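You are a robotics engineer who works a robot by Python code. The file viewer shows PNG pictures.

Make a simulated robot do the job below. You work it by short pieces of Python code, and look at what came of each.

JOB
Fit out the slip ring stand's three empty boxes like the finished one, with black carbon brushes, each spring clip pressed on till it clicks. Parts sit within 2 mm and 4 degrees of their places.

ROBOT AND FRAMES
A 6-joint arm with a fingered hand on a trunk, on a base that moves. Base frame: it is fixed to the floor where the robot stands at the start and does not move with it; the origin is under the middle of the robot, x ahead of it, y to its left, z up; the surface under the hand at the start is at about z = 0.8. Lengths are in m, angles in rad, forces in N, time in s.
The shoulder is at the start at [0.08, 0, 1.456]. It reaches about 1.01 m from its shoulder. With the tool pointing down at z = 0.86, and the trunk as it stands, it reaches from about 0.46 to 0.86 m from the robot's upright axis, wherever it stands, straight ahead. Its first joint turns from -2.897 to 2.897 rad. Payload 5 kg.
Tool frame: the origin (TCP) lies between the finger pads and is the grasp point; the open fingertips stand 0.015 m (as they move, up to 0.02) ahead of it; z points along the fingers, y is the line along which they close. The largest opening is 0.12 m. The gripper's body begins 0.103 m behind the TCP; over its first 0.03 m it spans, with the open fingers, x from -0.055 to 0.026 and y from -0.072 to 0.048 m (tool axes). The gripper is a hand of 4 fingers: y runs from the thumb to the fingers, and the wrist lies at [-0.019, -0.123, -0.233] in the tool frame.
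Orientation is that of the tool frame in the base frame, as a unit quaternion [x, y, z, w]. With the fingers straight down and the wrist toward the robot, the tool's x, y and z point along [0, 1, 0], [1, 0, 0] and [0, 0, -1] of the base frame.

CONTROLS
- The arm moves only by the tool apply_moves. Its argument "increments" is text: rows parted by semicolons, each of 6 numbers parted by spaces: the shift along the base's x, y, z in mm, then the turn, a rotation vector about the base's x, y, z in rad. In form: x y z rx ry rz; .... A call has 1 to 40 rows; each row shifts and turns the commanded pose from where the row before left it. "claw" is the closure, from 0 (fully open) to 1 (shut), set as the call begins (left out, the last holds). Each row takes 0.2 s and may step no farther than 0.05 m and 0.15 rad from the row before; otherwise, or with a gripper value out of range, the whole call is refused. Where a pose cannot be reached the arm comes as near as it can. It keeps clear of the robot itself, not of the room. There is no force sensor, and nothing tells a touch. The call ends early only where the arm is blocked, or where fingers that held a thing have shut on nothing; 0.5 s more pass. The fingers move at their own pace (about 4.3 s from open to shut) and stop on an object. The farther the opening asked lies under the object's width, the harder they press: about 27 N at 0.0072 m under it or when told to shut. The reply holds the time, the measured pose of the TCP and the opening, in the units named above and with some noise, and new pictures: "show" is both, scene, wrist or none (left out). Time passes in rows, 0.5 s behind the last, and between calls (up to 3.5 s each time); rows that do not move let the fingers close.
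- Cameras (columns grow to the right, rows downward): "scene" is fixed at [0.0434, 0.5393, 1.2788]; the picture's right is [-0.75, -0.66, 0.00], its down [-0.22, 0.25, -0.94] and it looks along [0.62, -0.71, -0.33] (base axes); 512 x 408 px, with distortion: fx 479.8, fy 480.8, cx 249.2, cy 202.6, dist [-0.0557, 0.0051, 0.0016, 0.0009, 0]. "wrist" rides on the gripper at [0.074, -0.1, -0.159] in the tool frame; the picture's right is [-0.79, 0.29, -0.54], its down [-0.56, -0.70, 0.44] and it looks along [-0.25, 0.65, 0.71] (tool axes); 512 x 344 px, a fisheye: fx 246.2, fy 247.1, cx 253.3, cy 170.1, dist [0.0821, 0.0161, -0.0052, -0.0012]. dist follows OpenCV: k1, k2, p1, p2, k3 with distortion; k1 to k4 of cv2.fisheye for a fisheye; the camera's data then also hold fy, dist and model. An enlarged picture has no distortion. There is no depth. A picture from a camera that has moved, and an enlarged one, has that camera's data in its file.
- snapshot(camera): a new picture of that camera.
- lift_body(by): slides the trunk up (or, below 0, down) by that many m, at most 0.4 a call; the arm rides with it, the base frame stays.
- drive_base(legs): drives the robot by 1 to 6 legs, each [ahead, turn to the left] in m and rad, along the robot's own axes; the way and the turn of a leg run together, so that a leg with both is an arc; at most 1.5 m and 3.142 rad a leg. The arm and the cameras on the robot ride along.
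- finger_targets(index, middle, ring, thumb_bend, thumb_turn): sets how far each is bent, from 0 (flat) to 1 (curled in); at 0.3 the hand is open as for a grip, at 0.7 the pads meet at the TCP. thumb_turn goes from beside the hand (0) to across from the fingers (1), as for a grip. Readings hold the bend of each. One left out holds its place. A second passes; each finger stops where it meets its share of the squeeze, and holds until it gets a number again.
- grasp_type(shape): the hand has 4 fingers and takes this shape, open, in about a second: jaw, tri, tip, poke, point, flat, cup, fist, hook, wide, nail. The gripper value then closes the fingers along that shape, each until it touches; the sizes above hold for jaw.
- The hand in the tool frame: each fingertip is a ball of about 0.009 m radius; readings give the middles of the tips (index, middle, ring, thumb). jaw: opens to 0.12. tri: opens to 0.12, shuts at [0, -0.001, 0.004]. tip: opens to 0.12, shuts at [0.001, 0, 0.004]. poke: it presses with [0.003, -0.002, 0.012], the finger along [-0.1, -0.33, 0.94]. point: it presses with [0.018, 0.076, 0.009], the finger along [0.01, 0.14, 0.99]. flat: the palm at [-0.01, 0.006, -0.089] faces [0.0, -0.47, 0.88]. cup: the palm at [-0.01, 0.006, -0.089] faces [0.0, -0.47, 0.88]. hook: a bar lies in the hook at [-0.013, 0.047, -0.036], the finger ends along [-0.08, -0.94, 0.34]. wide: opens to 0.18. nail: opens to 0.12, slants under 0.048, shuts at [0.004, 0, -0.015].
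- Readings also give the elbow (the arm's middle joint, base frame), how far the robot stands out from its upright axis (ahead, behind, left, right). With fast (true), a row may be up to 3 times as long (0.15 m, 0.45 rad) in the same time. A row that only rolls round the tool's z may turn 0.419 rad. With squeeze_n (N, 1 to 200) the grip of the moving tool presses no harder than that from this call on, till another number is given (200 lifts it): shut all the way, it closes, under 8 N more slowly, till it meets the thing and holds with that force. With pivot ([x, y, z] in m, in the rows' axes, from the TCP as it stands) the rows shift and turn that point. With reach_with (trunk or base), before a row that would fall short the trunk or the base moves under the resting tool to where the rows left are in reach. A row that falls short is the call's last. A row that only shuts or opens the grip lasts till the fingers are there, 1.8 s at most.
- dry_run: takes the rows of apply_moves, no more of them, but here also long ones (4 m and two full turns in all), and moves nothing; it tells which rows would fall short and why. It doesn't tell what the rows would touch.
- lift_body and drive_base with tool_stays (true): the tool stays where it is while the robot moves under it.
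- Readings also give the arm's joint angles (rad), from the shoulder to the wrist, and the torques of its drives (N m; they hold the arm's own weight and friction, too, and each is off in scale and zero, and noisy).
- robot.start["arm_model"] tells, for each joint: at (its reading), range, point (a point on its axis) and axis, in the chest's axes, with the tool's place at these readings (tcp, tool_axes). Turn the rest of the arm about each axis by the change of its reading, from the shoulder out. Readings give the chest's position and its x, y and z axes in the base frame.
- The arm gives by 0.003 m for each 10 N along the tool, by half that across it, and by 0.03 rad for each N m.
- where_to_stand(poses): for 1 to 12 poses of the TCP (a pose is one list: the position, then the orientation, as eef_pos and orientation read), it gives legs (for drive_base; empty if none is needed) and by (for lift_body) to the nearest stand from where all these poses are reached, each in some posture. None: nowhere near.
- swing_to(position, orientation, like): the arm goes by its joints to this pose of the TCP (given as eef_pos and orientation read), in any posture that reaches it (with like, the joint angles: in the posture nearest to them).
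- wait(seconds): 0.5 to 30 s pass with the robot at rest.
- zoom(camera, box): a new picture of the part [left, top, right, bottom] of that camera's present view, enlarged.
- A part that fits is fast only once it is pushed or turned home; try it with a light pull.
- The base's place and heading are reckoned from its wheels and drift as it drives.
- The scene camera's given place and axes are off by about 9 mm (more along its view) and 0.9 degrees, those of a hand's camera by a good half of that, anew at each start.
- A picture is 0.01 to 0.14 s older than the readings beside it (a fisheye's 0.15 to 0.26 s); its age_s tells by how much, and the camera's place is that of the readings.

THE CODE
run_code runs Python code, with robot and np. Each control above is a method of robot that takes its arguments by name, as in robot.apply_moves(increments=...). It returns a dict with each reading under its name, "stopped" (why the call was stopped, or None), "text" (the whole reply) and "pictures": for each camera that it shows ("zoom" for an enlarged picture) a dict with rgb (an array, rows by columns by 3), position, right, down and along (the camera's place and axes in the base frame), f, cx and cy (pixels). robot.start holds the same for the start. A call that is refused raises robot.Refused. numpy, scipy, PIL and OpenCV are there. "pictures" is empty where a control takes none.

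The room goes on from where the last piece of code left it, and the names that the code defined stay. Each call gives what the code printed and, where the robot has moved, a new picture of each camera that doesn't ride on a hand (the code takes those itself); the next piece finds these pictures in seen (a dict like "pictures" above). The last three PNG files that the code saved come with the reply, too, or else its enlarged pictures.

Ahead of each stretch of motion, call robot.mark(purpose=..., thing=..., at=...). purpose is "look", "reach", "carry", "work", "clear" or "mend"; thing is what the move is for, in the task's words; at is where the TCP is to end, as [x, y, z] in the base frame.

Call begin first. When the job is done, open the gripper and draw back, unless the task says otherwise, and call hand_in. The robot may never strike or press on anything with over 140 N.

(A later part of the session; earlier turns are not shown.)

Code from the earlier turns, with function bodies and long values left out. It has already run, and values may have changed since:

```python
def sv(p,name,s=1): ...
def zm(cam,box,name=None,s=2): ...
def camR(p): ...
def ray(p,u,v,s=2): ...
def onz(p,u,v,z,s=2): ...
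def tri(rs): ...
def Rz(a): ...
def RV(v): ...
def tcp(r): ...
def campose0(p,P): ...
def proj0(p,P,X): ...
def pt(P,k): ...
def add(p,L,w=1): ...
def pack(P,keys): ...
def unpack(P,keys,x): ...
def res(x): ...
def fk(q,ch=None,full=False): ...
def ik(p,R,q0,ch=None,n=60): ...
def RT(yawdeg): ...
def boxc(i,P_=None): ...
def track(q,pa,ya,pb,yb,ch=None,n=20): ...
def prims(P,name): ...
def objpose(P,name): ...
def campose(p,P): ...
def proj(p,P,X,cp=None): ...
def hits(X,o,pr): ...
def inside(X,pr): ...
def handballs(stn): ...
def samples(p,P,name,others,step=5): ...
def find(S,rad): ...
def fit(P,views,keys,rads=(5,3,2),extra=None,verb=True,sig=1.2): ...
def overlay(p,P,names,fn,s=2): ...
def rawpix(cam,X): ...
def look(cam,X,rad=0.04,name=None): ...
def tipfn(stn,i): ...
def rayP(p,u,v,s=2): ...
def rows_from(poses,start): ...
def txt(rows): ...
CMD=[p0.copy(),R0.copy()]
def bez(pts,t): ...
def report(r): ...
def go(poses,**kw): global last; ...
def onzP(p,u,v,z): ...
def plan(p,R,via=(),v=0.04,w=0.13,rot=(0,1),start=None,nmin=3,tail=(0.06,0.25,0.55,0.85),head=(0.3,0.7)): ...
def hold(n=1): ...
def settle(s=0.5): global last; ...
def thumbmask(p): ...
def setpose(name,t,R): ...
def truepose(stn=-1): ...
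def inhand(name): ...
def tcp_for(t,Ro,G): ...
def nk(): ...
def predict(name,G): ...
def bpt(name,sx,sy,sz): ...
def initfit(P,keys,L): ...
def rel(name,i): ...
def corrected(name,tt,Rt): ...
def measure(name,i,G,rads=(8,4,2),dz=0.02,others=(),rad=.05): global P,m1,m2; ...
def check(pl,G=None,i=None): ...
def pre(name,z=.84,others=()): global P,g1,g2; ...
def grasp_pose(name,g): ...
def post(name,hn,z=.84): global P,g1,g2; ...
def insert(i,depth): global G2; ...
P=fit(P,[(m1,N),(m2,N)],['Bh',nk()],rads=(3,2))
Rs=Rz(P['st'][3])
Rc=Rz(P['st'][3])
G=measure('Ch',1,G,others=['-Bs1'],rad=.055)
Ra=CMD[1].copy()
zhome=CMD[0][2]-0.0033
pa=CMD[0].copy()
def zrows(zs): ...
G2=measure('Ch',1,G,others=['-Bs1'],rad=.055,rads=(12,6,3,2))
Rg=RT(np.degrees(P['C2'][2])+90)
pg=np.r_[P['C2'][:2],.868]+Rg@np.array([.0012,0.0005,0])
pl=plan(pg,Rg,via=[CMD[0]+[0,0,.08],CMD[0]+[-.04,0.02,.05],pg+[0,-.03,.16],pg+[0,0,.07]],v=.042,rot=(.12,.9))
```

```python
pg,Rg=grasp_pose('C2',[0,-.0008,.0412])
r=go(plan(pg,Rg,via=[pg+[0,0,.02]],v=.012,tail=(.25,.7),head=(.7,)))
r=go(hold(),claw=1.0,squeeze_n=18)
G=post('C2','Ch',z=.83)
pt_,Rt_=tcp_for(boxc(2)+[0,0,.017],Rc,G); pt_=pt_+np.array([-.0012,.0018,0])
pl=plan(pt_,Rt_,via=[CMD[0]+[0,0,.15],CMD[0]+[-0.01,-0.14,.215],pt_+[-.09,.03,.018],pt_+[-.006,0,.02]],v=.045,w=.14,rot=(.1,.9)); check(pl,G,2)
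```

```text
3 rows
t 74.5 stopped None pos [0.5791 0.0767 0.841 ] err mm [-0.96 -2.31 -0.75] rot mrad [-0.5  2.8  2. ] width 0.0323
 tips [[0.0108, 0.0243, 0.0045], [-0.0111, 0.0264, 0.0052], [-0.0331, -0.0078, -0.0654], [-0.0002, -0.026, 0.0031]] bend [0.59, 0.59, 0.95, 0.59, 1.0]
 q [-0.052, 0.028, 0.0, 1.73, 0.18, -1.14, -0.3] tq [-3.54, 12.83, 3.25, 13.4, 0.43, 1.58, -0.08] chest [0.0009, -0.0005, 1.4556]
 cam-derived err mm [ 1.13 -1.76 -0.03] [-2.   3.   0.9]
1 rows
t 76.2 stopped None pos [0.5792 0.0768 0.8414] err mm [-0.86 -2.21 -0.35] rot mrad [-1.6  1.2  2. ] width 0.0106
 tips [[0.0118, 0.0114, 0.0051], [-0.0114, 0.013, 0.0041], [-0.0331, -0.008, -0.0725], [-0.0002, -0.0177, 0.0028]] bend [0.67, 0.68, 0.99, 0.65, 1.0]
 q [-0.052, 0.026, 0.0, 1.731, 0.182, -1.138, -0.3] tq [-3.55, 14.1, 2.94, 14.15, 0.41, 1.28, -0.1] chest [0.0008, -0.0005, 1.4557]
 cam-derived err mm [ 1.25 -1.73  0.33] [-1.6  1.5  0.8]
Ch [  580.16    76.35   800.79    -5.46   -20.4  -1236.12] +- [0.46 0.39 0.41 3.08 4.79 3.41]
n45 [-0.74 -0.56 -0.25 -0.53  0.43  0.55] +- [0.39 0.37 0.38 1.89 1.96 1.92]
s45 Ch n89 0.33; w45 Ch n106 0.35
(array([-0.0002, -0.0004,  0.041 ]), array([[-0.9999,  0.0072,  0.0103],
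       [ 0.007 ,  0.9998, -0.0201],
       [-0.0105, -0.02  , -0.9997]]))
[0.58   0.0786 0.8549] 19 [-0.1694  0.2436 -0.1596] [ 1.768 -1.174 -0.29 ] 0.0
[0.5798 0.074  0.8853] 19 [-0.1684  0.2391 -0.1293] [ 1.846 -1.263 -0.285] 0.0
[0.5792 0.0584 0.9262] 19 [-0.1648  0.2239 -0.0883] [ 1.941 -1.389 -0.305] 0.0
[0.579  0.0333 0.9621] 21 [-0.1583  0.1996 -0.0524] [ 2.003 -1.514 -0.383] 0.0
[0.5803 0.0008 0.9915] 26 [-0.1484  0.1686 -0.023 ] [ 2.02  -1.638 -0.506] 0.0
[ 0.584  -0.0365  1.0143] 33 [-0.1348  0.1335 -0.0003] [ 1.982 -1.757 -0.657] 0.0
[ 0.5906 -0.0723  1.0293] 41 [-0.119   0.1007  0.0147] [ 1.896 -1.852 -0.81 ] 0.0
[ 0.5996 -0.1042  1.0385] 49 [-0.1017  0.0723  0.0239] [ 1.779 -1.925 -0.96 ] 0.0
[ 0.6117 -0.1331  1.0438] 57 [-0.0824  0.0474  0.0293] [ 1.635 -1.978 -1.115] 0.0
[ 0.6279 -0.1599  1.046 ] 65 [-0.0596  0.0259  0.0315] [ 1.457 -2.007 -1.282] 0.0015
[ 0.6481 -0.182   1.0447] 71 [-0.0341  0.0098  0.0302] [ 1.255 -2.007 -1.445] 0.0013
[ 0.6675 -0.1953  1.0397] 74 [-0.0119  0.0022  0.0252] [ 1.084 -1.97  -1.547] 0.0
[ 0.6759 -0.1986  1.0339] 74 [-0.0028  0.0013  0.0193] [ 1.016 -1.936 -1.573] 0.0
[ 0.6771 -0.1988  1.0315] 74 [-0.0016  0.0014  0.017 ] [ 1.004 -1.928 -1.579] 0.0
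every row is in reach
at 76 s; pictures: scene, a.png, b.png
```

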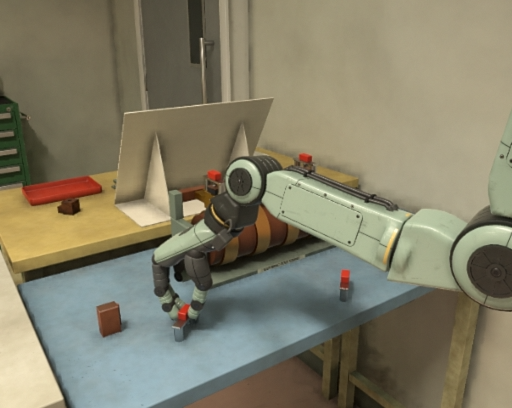

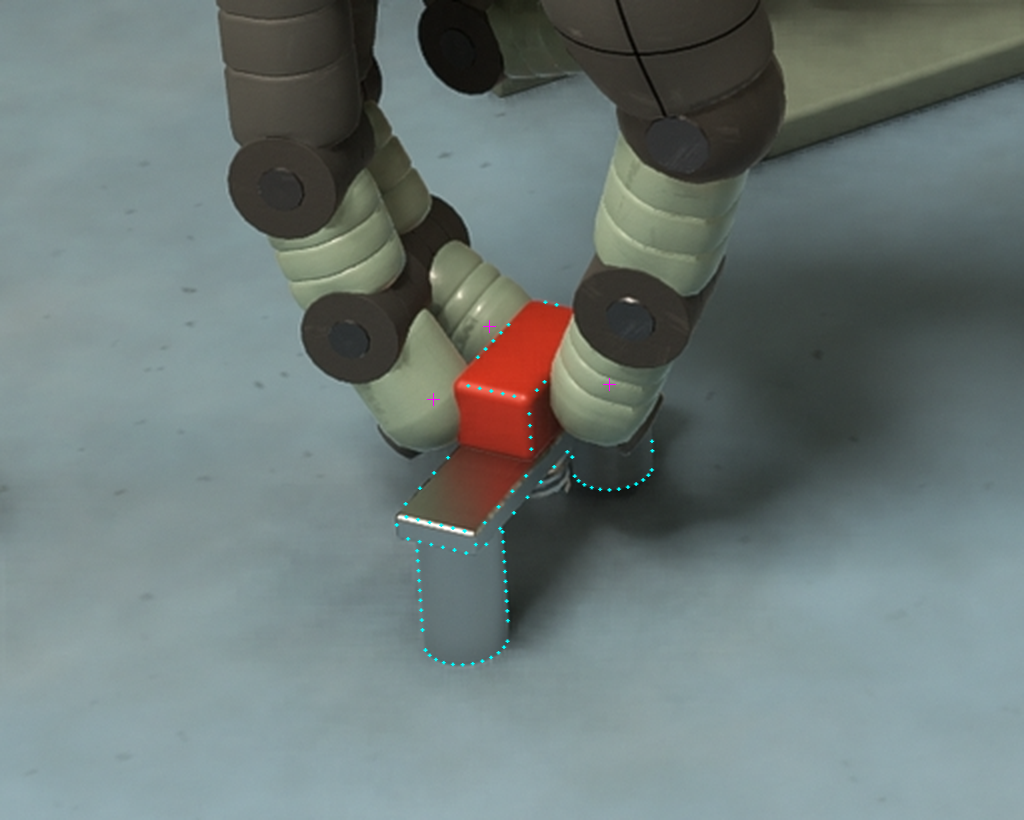

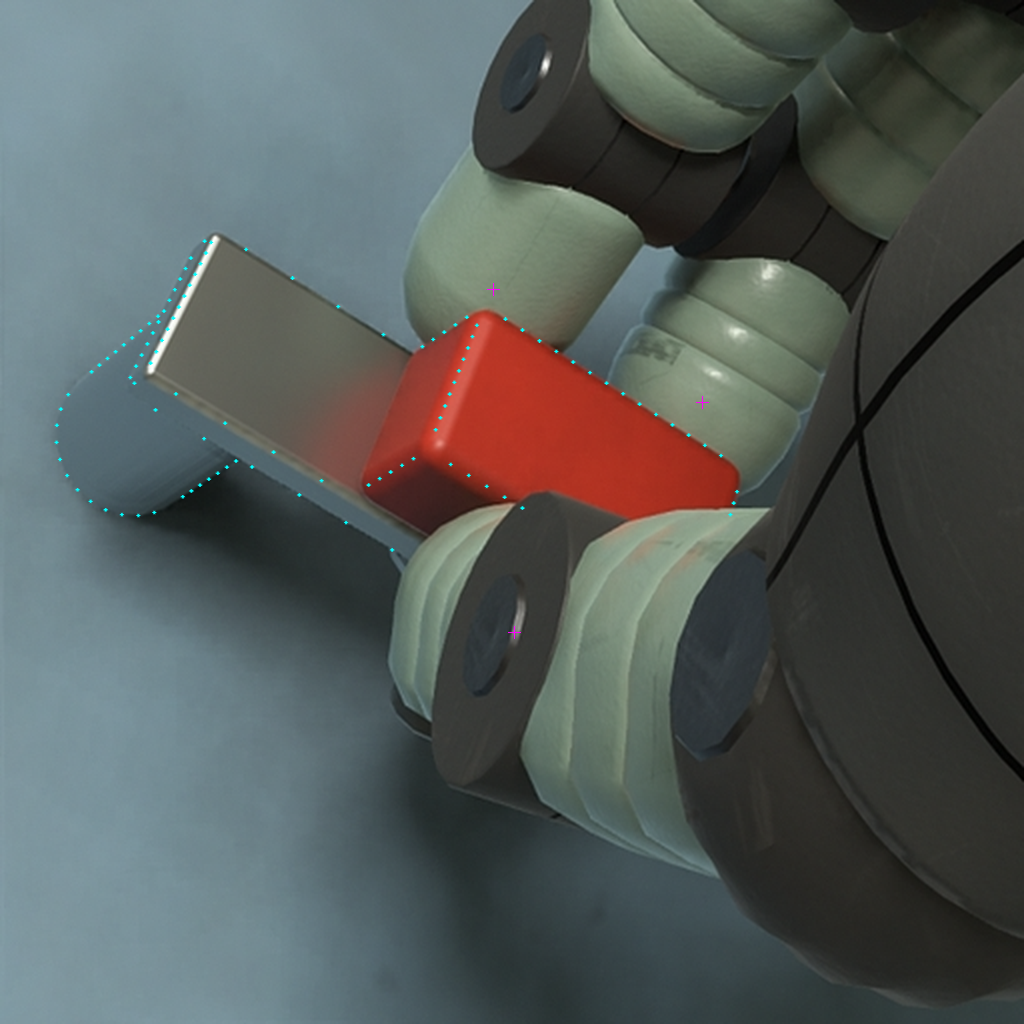

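```python
pl=plan(pt_,Rt_,via=[CMD[0]+[0,0,.15],CMD[0]+[-0.01,-0.14,.205],pt_+[-.09,.03,.010],pt_+[-.006,0,.016]],v=.045,w=.14,rot=(.1,.9)); check(pl[-6:],G,2) if False else None
robot.mark(purpose='carry',thing='spring clip',at=[float(v) for v in boxc(2)+[0,0,.046]])
r=go(pl+[pl[-1]]*2); G=measure('Ch',2,G,rads=(14,8,4,2),dz=.025,others=['-Bs2','-Cs1'],rad=.055)
```

```text
16 rows
t 79.6 stopped None pos [ 0.6755 -0.1995  1.0314] err mm [-1.63 -0.68 -0.13] rot mrad [-1.9 -2.8 -1. ] width 0.0106
 tips [[0.0105, 0.0115, 0.0054], [-0.0105, 0.013, 0.0047], [-0.0324, -0.0048, -0.0788], [-0.0002, -0.0177, 0.0028]] bend [0.68, 0.67, 1.0, 0.65, 1.0]
 q [0.501, 0.838, 0.0, 1.005, 0.653, -1.925, -1.581] tq [-3.45, 29.13, 2.85, 12.43, 1.33, 0.09, 0.0] chest [0.001, -0.0007, 1.4556]
 cam-derived err mm [ 1.11 -3.31 -0.69] [-1.8 -3.3 -1.4]
Ch [ 677.39 -203.63  990.12  -11.72    9.7  -263.99] +- [0.1  0.13 0.11 4.51 3.49 3.04]
n46 [-0.09  0.44  0.6  -0.39  0.37 -0.45] +- [0.16 0.17 0.34 1.74 1.62 1.61]
s46 Ch n90 0.16; s46 S2 n138 0.29; w46 Ch n93 0.35; w46 S2 n129 0.96
Ch vs box 2 mm [ 0.17 -1.93 16.61] deg [-0.79  0.36  0.4 ]
in hand [-0.0001 -0.0012  0.0414] [ 0.7258  0.5396 -0.5039]
at 80 s; pictures: scene, a.png, b.png
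```

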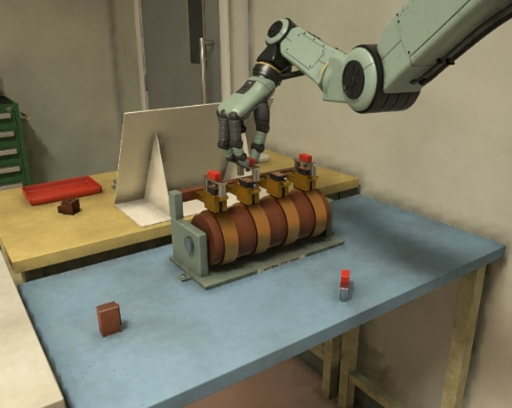

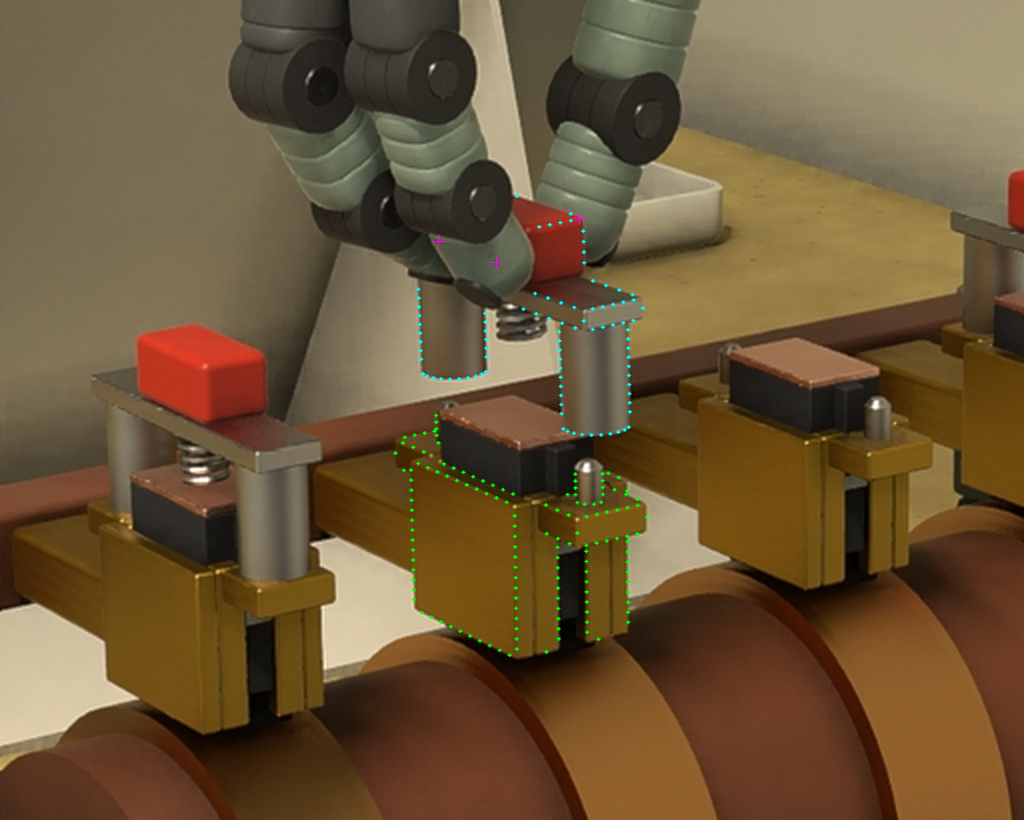

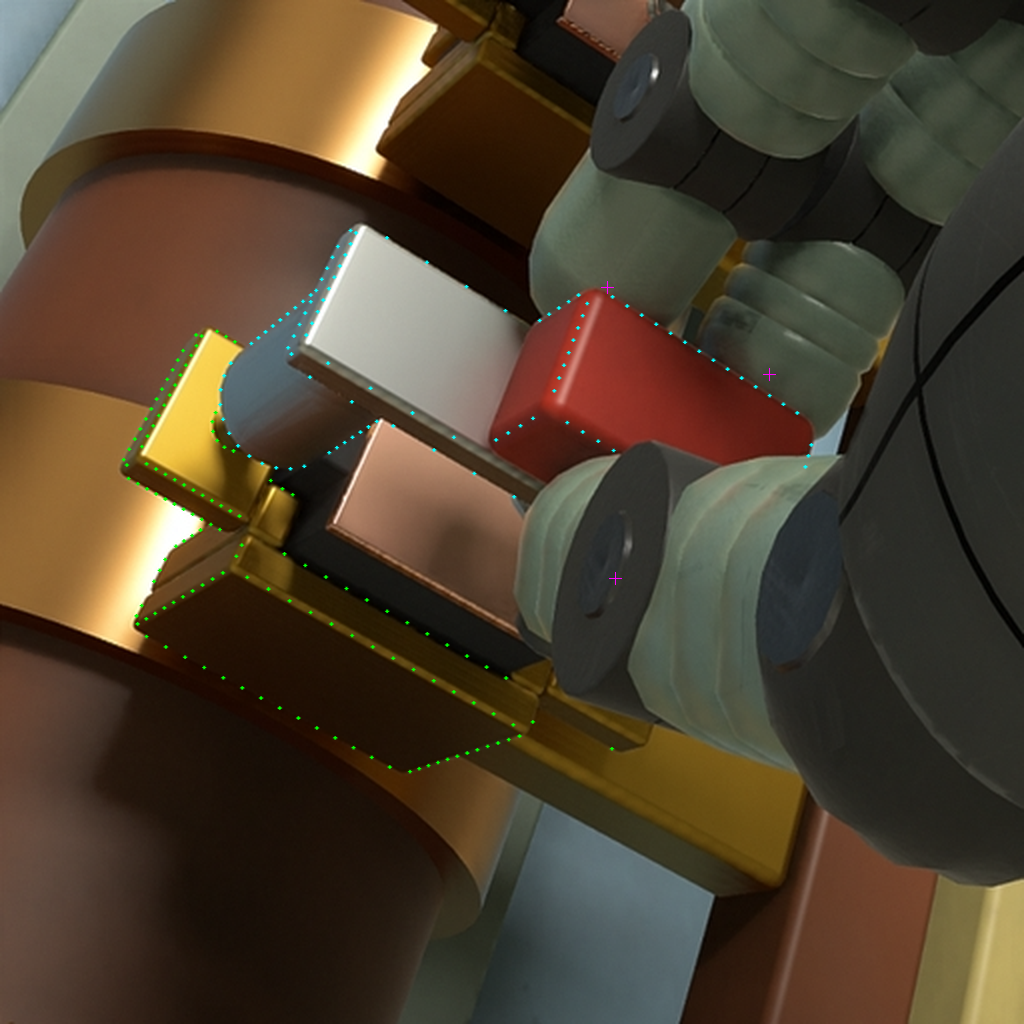

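```python
pl=plan(*corrected('Ch',boxc(2)+Rs@np.array([-.0002,-.0002,.0118]),Rc),v=.004,tail=(.2,.7),head=(.8,)); r=go(pl+[pl[-1]]*2); G=measure('Ch',2,G,others=['-Bs2','-Cs1'],rad=.055,rads=(10,6,4,2))
```

```text
5 rows
t 80.7 stopped None pos [ 0.6771 -0.2     1.0267] err mm [ 0.25 -2.46 -0.05] rot mrad [-1.2 -4.9 -4. ] width 0.0106
 tips [[0.0105, 0.0115, 0.0054], [-0.0105, 0.013, 0.0047], [-0.0324, -0.0048, -0.0788], [-0.0002, -0.0177, 0.0028]] bend [0.68, 0.67, 1.0, 0.65, 1.0]
 q [0.506, 0.827, 0.0, 1.009, 0.668, -1.909, -1.583] tq [-3.48, 29.01, 2.62, 12.34, 1.3, 0.11, -0.02] chest [0.0009, -0.0008, 1.4556]
 cam-derived err mm [ 0.96 -3.52  0.3 ] [-0.7 -7.4 -4.5]
Ch [ 678.4  -202.09  985.65    0.4     0.71 -271.45] +- [0.11 0.13 0.13 4.59 4.02 3.06]
n47 [ 0.67  0.27  0.3  -0.63  0.06 -0.29] +- [0.16 0.16 0.33 1.75 1.65 1.6 ]
s47 Ch n91 0.24; s47 S2 n138 0.26; w47 Ch n96 0.26; w47 S2 n134 0.52
Ch vs box 2 mm [ 0.73 -0.18 12.13] deg [ 0.01  0.05 -0.03]
in hand [-0.0002 -0.001   0.0417] [ 0.1091  0.2757 -0.1396]
at 81 s; pictures: scene, a.png, b.png
```

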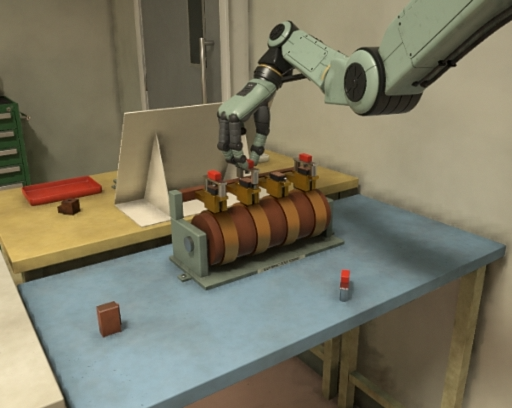

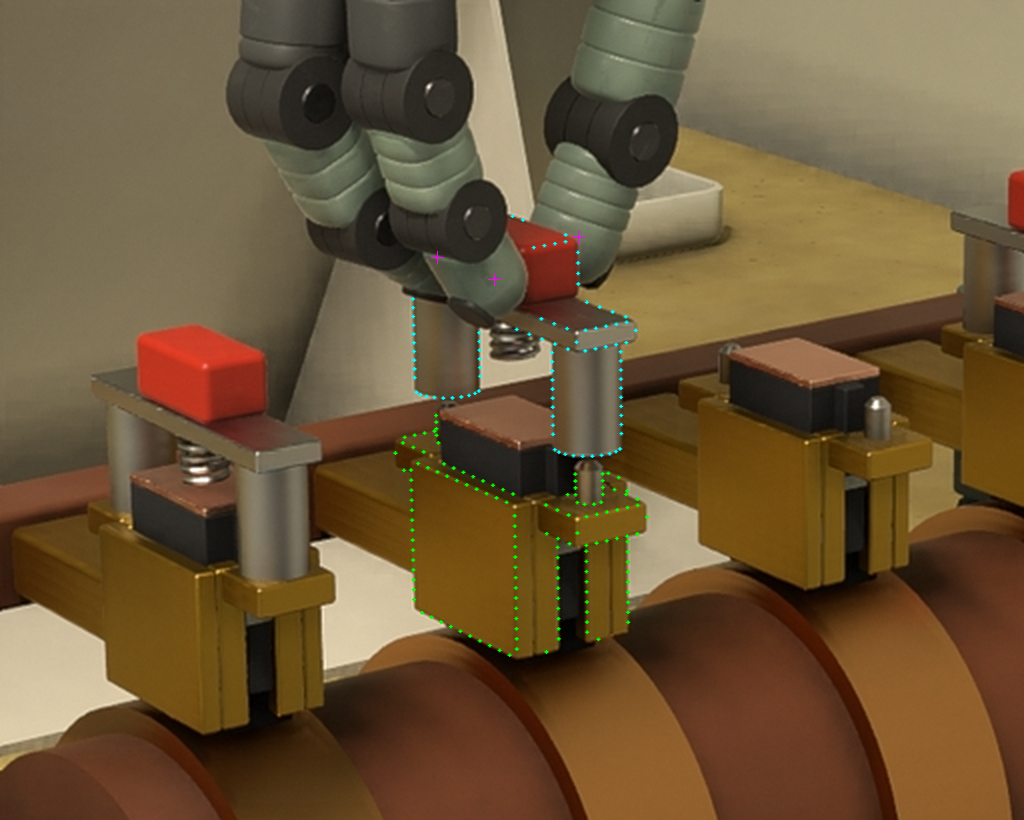

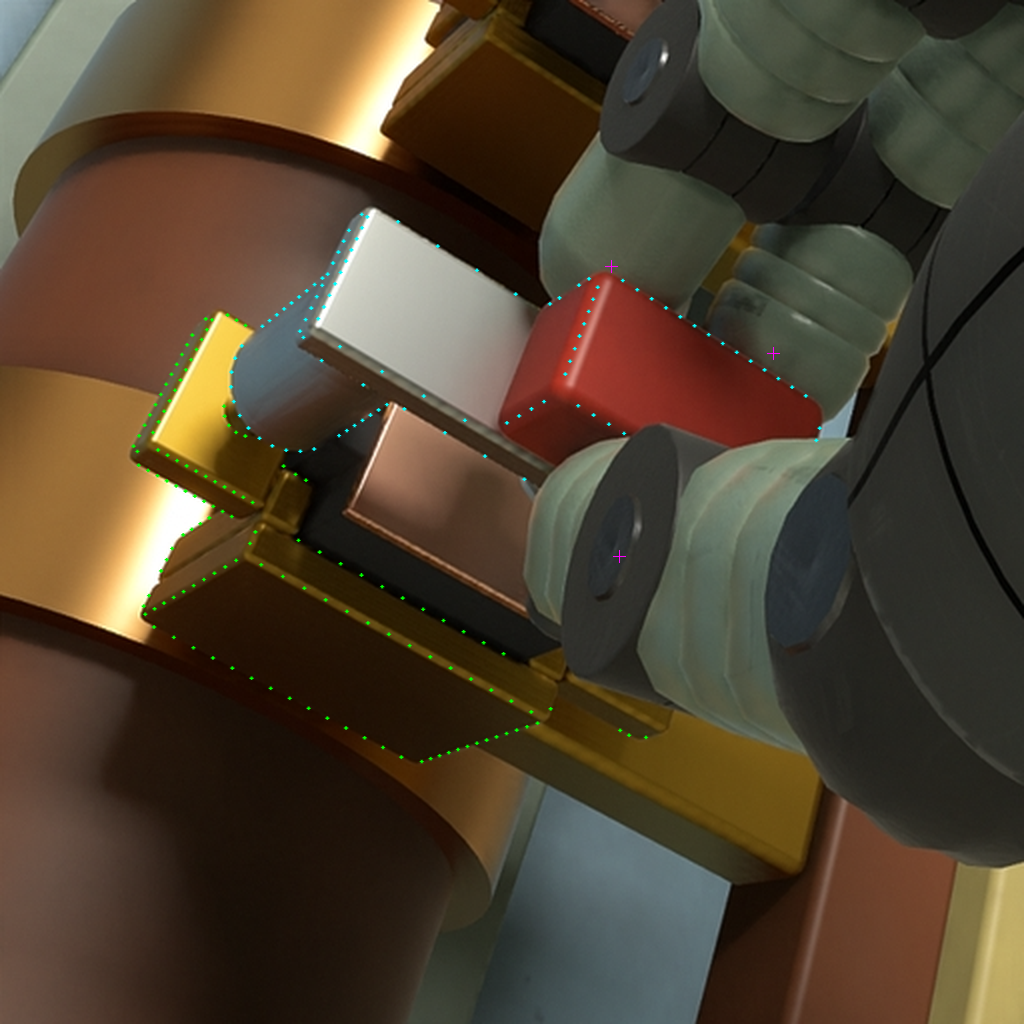

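```python
def clip_on(i,oth):
    global pa,Ra,zhome,G2
    t=Rs.T@(objpose(P,'Ch')[0]-boxc(i)); pa=CMD[0]+Rs@(0.8*np.array([-.0002-t[0],-t[1],0])); Ra=CMD[1].copy(); zhome=CMD[0][2]-t[2]+0.0005; z0=t[2]*1000-.5
    go(zrows([z0-.6,z0-1.8,z0-3.4,6,4.3,3.3,3.3])); G2=measure('Ch',i,G,others=oth,rad=.055,rads=(12,6,3,2))
    t,R=objpose(P,'Ch')
    if t[2]-boxc(i)[2]>0.0055 or R[2,2]<np.cos(np.radians(2)): print('NOT ENGAGED'); return False
    robot.mark(purpose='work',thing='spring clip',at=[float(pa[0]),float(pa[1]),float(zhome)])
    go(zrows([1.5,-.5,-2.5,-4.5,-6,-7,-7])); G2=measure('Ch',i,G,others=oth,rad=.055,rads=(12,6,3,2)); return True
ok=clip_on(2,['-Bs2','-Cs1'])
```

```text
7 rows
t 82.4 stopped None pos [ 0.6766 -0.1978  1.019 ] err mm [ 0.44 -0.59  0.58] rot mrad [-1.2 -4.9 -4. ] width 0.0105
 tips [[0.0105, 0.0115, 0.0054], [-0.0105, 0.013, 0.0047], [-0.0324, -0.0048, -0.0788], [-0.0002, -0.0177, 0.0028]] bend [0.68, 0.67, 1.0, 0.65, 1.0]
 q [0.503, 0.819, 0.0, 1.004, 0.663, -1.897, -1.59] tq [-4.2, 28.69, 2.79, 12.62, 1.43, -0.09, -0.03] chest [0.0009, -0.0008, 1.4556]
 cam-derived err mm [ 1.99 -1.27 -0.37] [-2.2 -6.5 -4.4]
Ch [ 678.01 -201.12  977.65   -6.6    -0.28 -274.53] +- [0.12 0.14 0.16 4.86 4.72 3.64]
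n48 [ 0.47 -0.62  0.44 -1.2  -0.69 -0.46] +- [0.16 0.17 0.36 1.83 1.71 1.76]
s48 Ch n80 0.34; s48 S2 n124 0.31; w48 Ch n86 0.26; w48 S2 n119 0.88
Ch vs box 2 mm [0.09 0.65 4.13] deg [-0.36 -0.12 -0.21]
in hand [ 0.0002 -0.0018  0.0409] [ 0.254  -0.1436  0.1751]
7 rows
t 83.9 stopped None pos [ 0.6769 -0.1985  1.0136] err mm [ 0.74 -1.29  5.48] rot mrad [ -2.1 -10.9  -4. ] width 0.0107
 tips [[0.0105, 0.0115, 0.0054], [-0.0105, 0.013, 0.0047], [-0.0324, -0.0048, -0.0788], [-0.0013, -0.0165, 0.0031]] bend [0.68, 0.68, 1.0, 0.65, 1.0]
 q [0.504, 0.817, 0.0, 0.99, 0.661, -1.883, -1.604] tq [-3.76, 22.32, 2.96, 10.4, 0.33, 0.01, -0.1] chest [-0.0011, -0.0008, 1.4566]
 cam-derived err mm [ 1.68 -1.5   6.38] [ -1.8 -10.7  -3.3]
Ch [ 677.81 -201.67  973.64   -0.05    1.71 -270.3 ] +- [0.11 0.16 0.14 5.39 4.23 3.68]
n49 [ 0.08 -1.3  -0.03 -1.52  0.45 -0.3 ] +- [0.16 0.16 0.35 1.81 1.73 1.74]
s49 Ch n79 0.25; s49 S2 n115 0.26; w49 Ch n98 0.35; w49 S2 n116 0.65
Ch vs box 2 mm [0.05 0.07 0.13] deg [-0.03  0.09  0.03]
in hand [-0.0001 -0.0014  0.0408] [-0.0192  0.2385  0.0008]
at 84 s; pictures: scene, a.png, b.png
```

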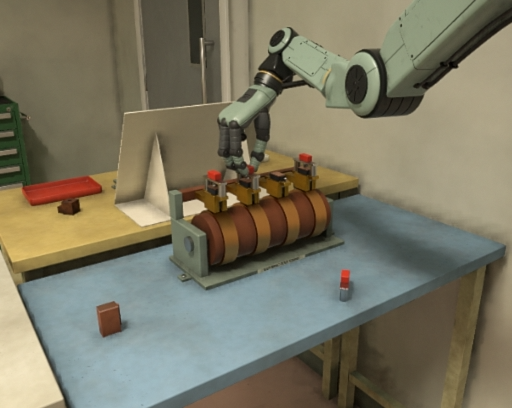

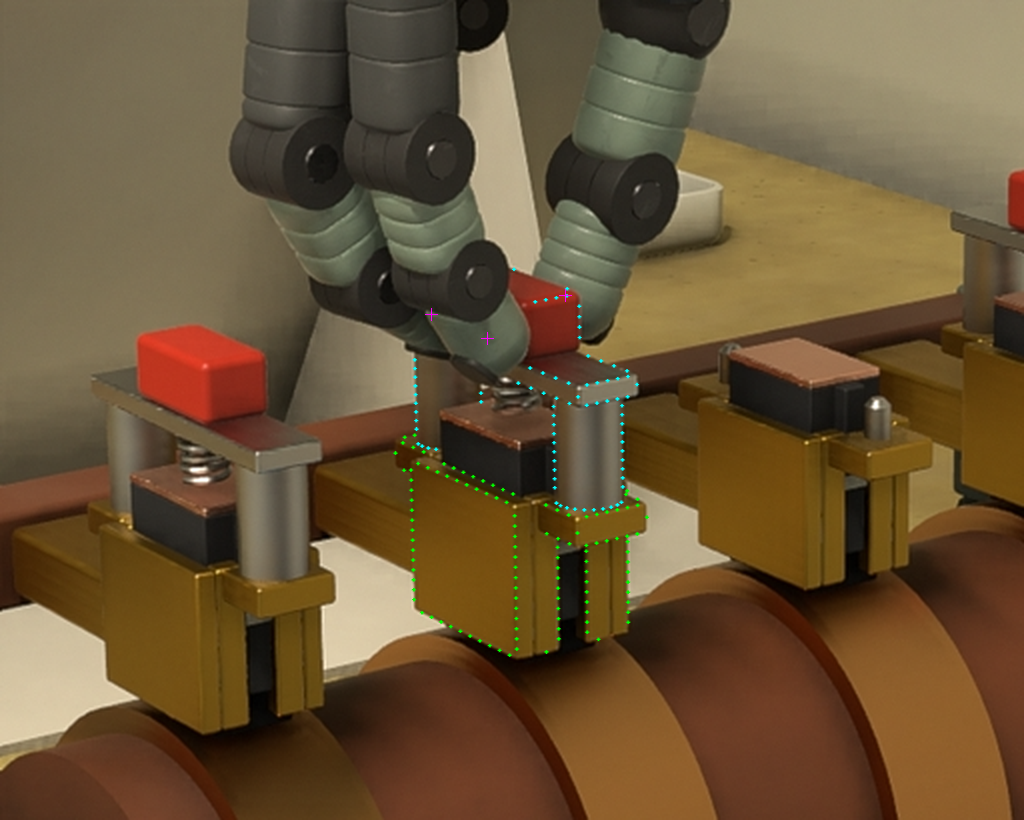

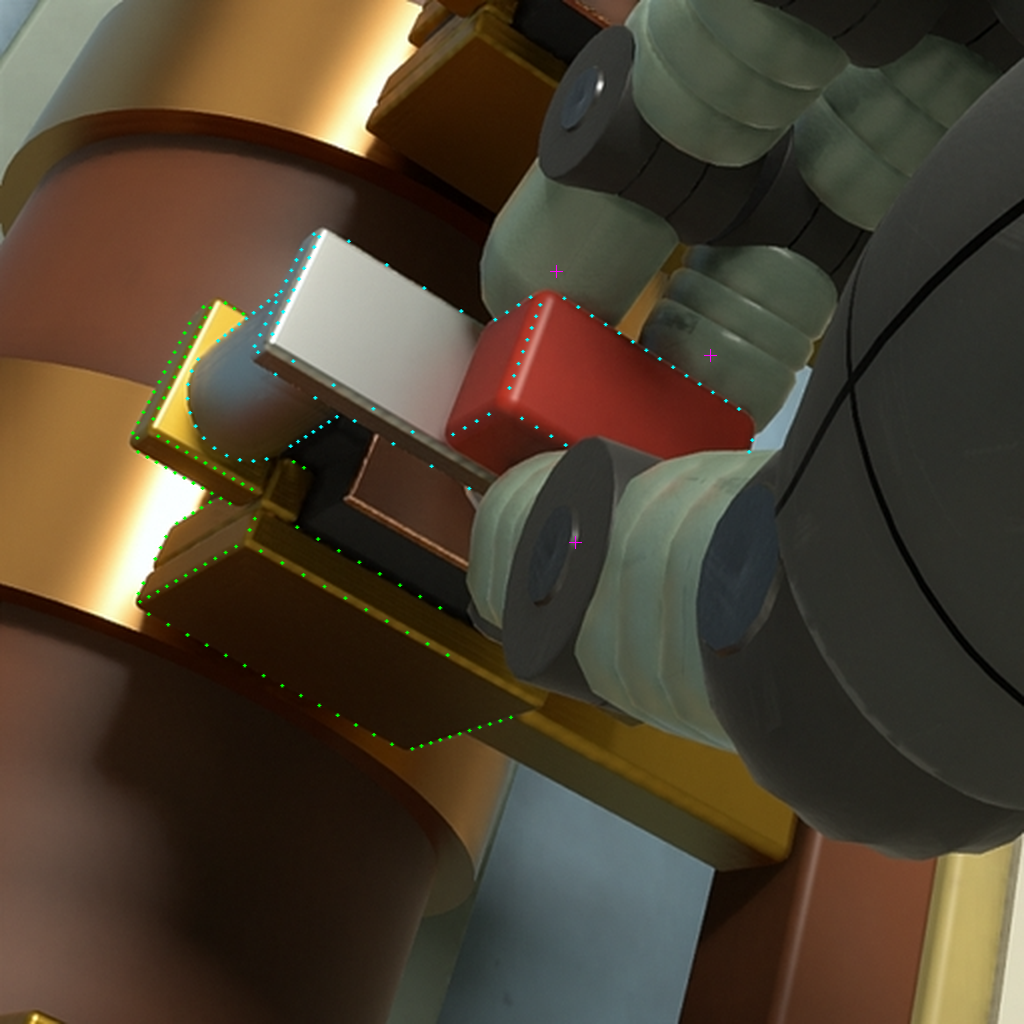

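```python
r=go(zrows([-4,-.5,2,3.2,3.2,3.2])); G2=measure('Ch',2,G,others=['-Bs2','-Cs1'],rad=.055,rads=(12,6,3,2))
```

```text
6 rows
t 85.2 stopped None pos [ 0.6768 -0.1996  1.0154] err mm [ 0.64 -2.39 -2.92] rot mrad [ 0.8 -5.2 -4. ] width 0.0104
 tips [[0.0105, 0.0115, 0.0054], [-0.0105, 0.013, 0.0047], [-0.0324, -0.0048, -0.0788], [-0.0013, -0.0165, 0.0031]] bend [0.68, 0.67, 1.0, 0.65, 1.0]
 q [0.504, 0.815, 0.0, 0.998, 0.663, -1.892, -1.597] tq [-4.31, 31.87, 2.78, 13.3, 2.14, -0.3, 0.06] chest [0.0004, -0.0005, 1.4561]
 cam-derived err mm [ 2.17 -2.99 -3.17] [-0.6 -5.2 -4.2]
Ch [ 677.84 -201.65  973.64    2.43   -0.36 -269.95] +- [0.11 0.16 0.14 5.43 4.32 3.61]
n50 [-0.43 -0.01  0.48 -0.79  0.83 -0.42] +- [0.16 0.16 0.36 1.81 1.73 1.72]
s50 Ch n80 0.22; s50 S2 n115 0.26; w50 Ch n91 0.44; w50 S2 n118 0.48
Ch vs box 2 mm [0.08 0.1  0.13] deg [0.14 0.02 0.05]
in hand [-0.0003 -0.0011  0.042 ] [-0.1776 -0.1904 -0.0719]
at 85 s; pictures: scene, a.png, b.png
```

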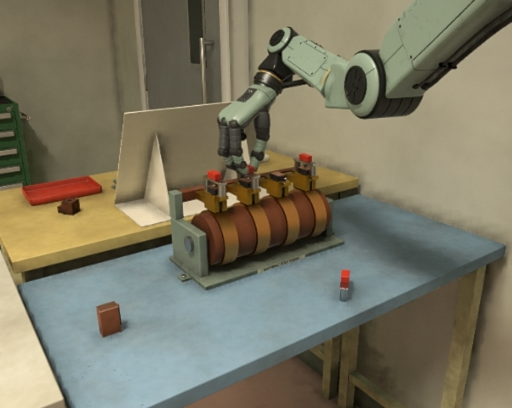

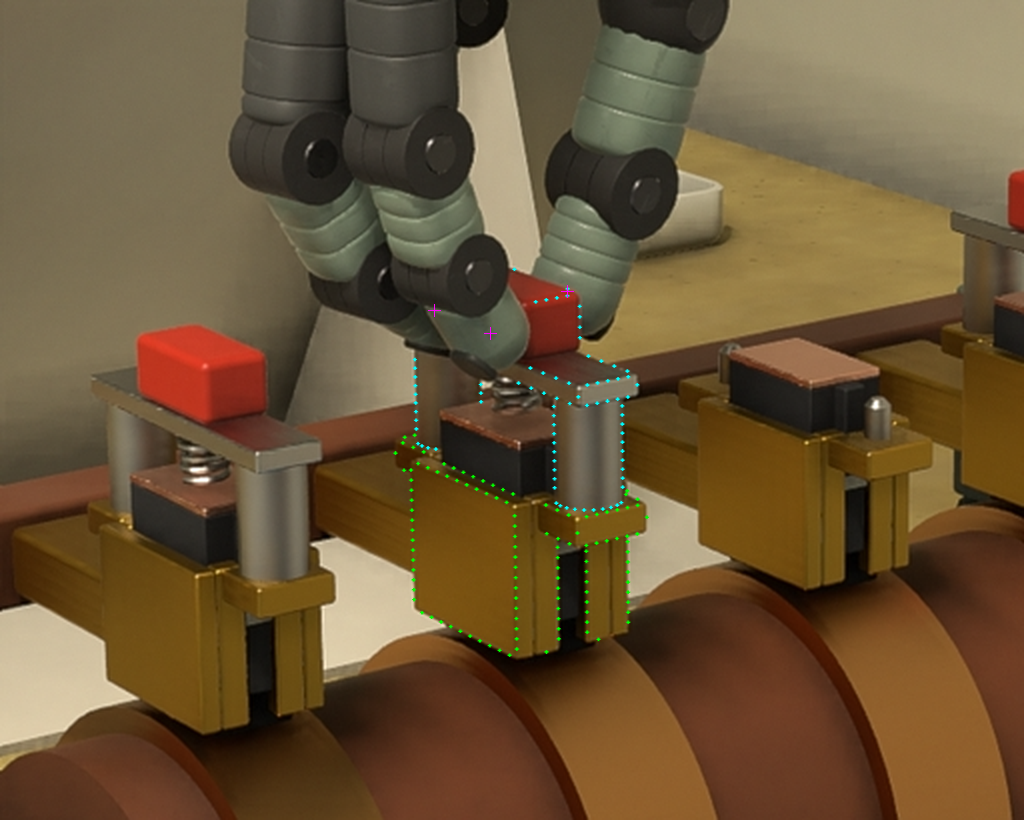

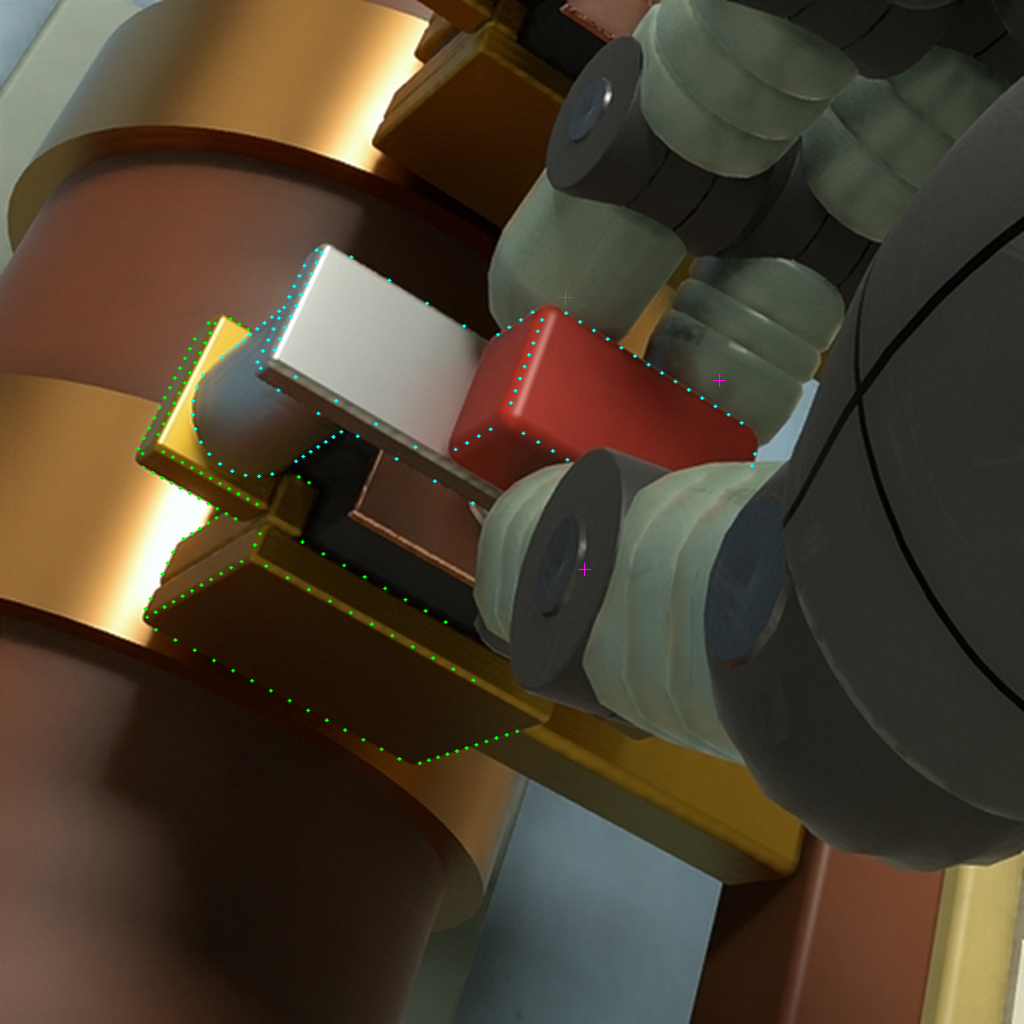

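```python
P['Cs2']=P['Ch'].copy()
robot.mark(purpose='clear',thing='spring clip',at=[float(pa[0]),float(pa[1]),float(zhome)])
r=go(zrows([1,1,1]),claw=0.73)
Rg=RT(np.degrees(P['C3'][2])+90); pg=np.r_[P['C3'][:2],.868]+Rg@np.array([.0012,0.0,0])
pl=plan(pg,Rg,via=[CMD[0]+[-.005,0,.045],CMD[0]+[-.11,0.02,.02],pg+[0.05,.01,.11],pg+[0,0,.05]],v=.04,rot=(.12,.8)); check(pl,None,2)
```

```text
3 rows
t 86.3 stopped None pos [ 0.6771 -0.1968  1.0158] err mm [ 0.94  0.41 -0.32] rot mrad [ 0.8 -5.2 -2. ] width 0.0274
 tips [[0.0103, 0.0216, 0.0043], [-0.0108, 0.0217, 0.005], [-0.0328, -0.007, -0.0741], [-0.0001, -0.0256, 0.0037]] bend [0.62, 0.61, 1.0, 0.59, 1.0]
 q [0.504, 0.817, 0.0, 0.997, 0.663, -1.892, -1.597] tq [-3.49, 28.47, 2.48, 11.73, 1.15, 0.11, -0.03] chest [0.0005, 0.0006, 1.4548]
 cam-derived err mm [ 0.97 -2.57 -0.23] [-2.6 -7.2 -2.7]
[ 0.6719 -0.1967  1.0265] 74 [-0.007   0.0032  0.038 ] [ 1.038 -1.928 -1.573] 0.0
[ 0.6481 -0.1938  1.036 ] 73 [-0.0308 -0.0003  0.0474] [ 1.194 -1.999 -1.512] 0.0
[ 0.612  -0.191   1.0315] 67 [-0.0663 -0.0073  0.043 ] [ 1.411 -2.007 -1.386] 0.0071
[ 0.5832 -0.1902  1.0218] 59 [-0.0942 -0.0142  0.0333] [ 1.565 -2.007 -1.283] 0.0012
[ 0.5577 -0.1904  1.0099] 52 [-0.1188 -0.0212  0.0214] [ 1.687 -1.979 -1.199] 0.0
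[ 0.5333 -0.1914  0.9958] 45 [-0.1419 -0.0287  0.0073] [ 1.786 -1.936 -1.129] 0.0
[ 0.509  -0.1932  0.9787] 38 [-0.1648 -0.0369 -0.0098] [ 1.868 -1.88  -1.074] 0.0
[ 0.4828 -0.1961  0.9559] 31 [-0.1894 -0.0468 -0.0327] [ 1.929 -1.808 -1.04 ] 0.0
[ 0.4581 -0.1998  0.9274] 27 [-0.2122 -0.0569 -0.0611] [ 1.943 -1.737 -1.06 ] 0.0
[ 0.4421 -0.2026  0.8996] 27 [-0.2268 -0.0639 -0.0889] [ 1.907 -1.691 -1.13 ] 0.0
[ 0.4361 -0.2038  0.8797] 27 [-0.2323 -0.0666 -0.1088] [ 1.868 -1.652 -1.174] 0.0
[ 0.4351 -0.204   0.8703] 27 [-0.2332 -0.0671 -0.1182] [ 1.846 -1.631 -1.191] 0.0
[ 0.4351 -0.204   0.868 ] 27 [-0.2332 -0.0671 -0.1205] [ 1.84  -1.626 -1.195] 0.0
every row is in reach
at 86 s; pictures: scene
```

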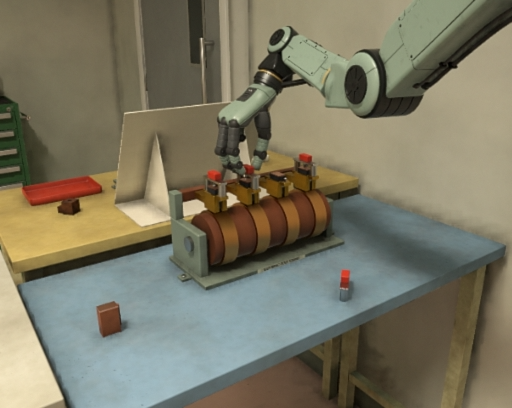

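```python
pl=plan(pg,Rg,via=[CMD[0]+[-.005,0,.042],CMD[0]+[-.11,0.025,.004],pg+[0.05,.01,.10],pg+[0,0,.05]],v=.04,rot=(.08,.78))
robot.mark(purpose='reach',thing='spring clip',at=[float(pg[0]),float(pg[1]),0.841])
r=go(pl); pre('C3',z=.835)
```

```text
13 rows
t 89.4 stopped None pos [ 0.4369 -0.2034  0.8685] err mm [1.81 0.59 0.5 ] rot mrad [-4.5  0.4  3. ] width 0.0324
 tips [[0.0119, 0.0252, 0.005], [-0.0103, 0.0242, 0.0047], [-0.0334, -0.0086, -0.0662], [0.0006, -0.0266, 0.0037]] bend [0.59, 0.59, 0.95, 0.59, 1.0]
 q [0.826, 0.0, 0.0, 1.836, 0.618, -1.623, -1.199] tq [-3.46, 11.87, 2.48, 12.17, 1.3, 0.74, -0.1] chest [0.0005, 0.0006, 1.4547]
 cam-derived err mm [ 2.05 -1.29 -0.89] [-2.1  1.1  3.8]
C3 [  435.66  -204.91 -1095.83] +- [0.13 0.2  3.32]
n52 [ 0.18 -0.21  0.78 -0.74  0.7   0.6 ] +- [0.28 0.22 0.43 1.79 1.9  1.91]
s52 C3 n84 0.24; w52 C3 n103 0.47
change [0.0342 0.1489 5.5321]
true-cmd [ 2.23 -1.5  -0.11] in hand [ 0.0014 -0.001   0.0677]
at 89 s; pictures: scene, a.png, b.png
```

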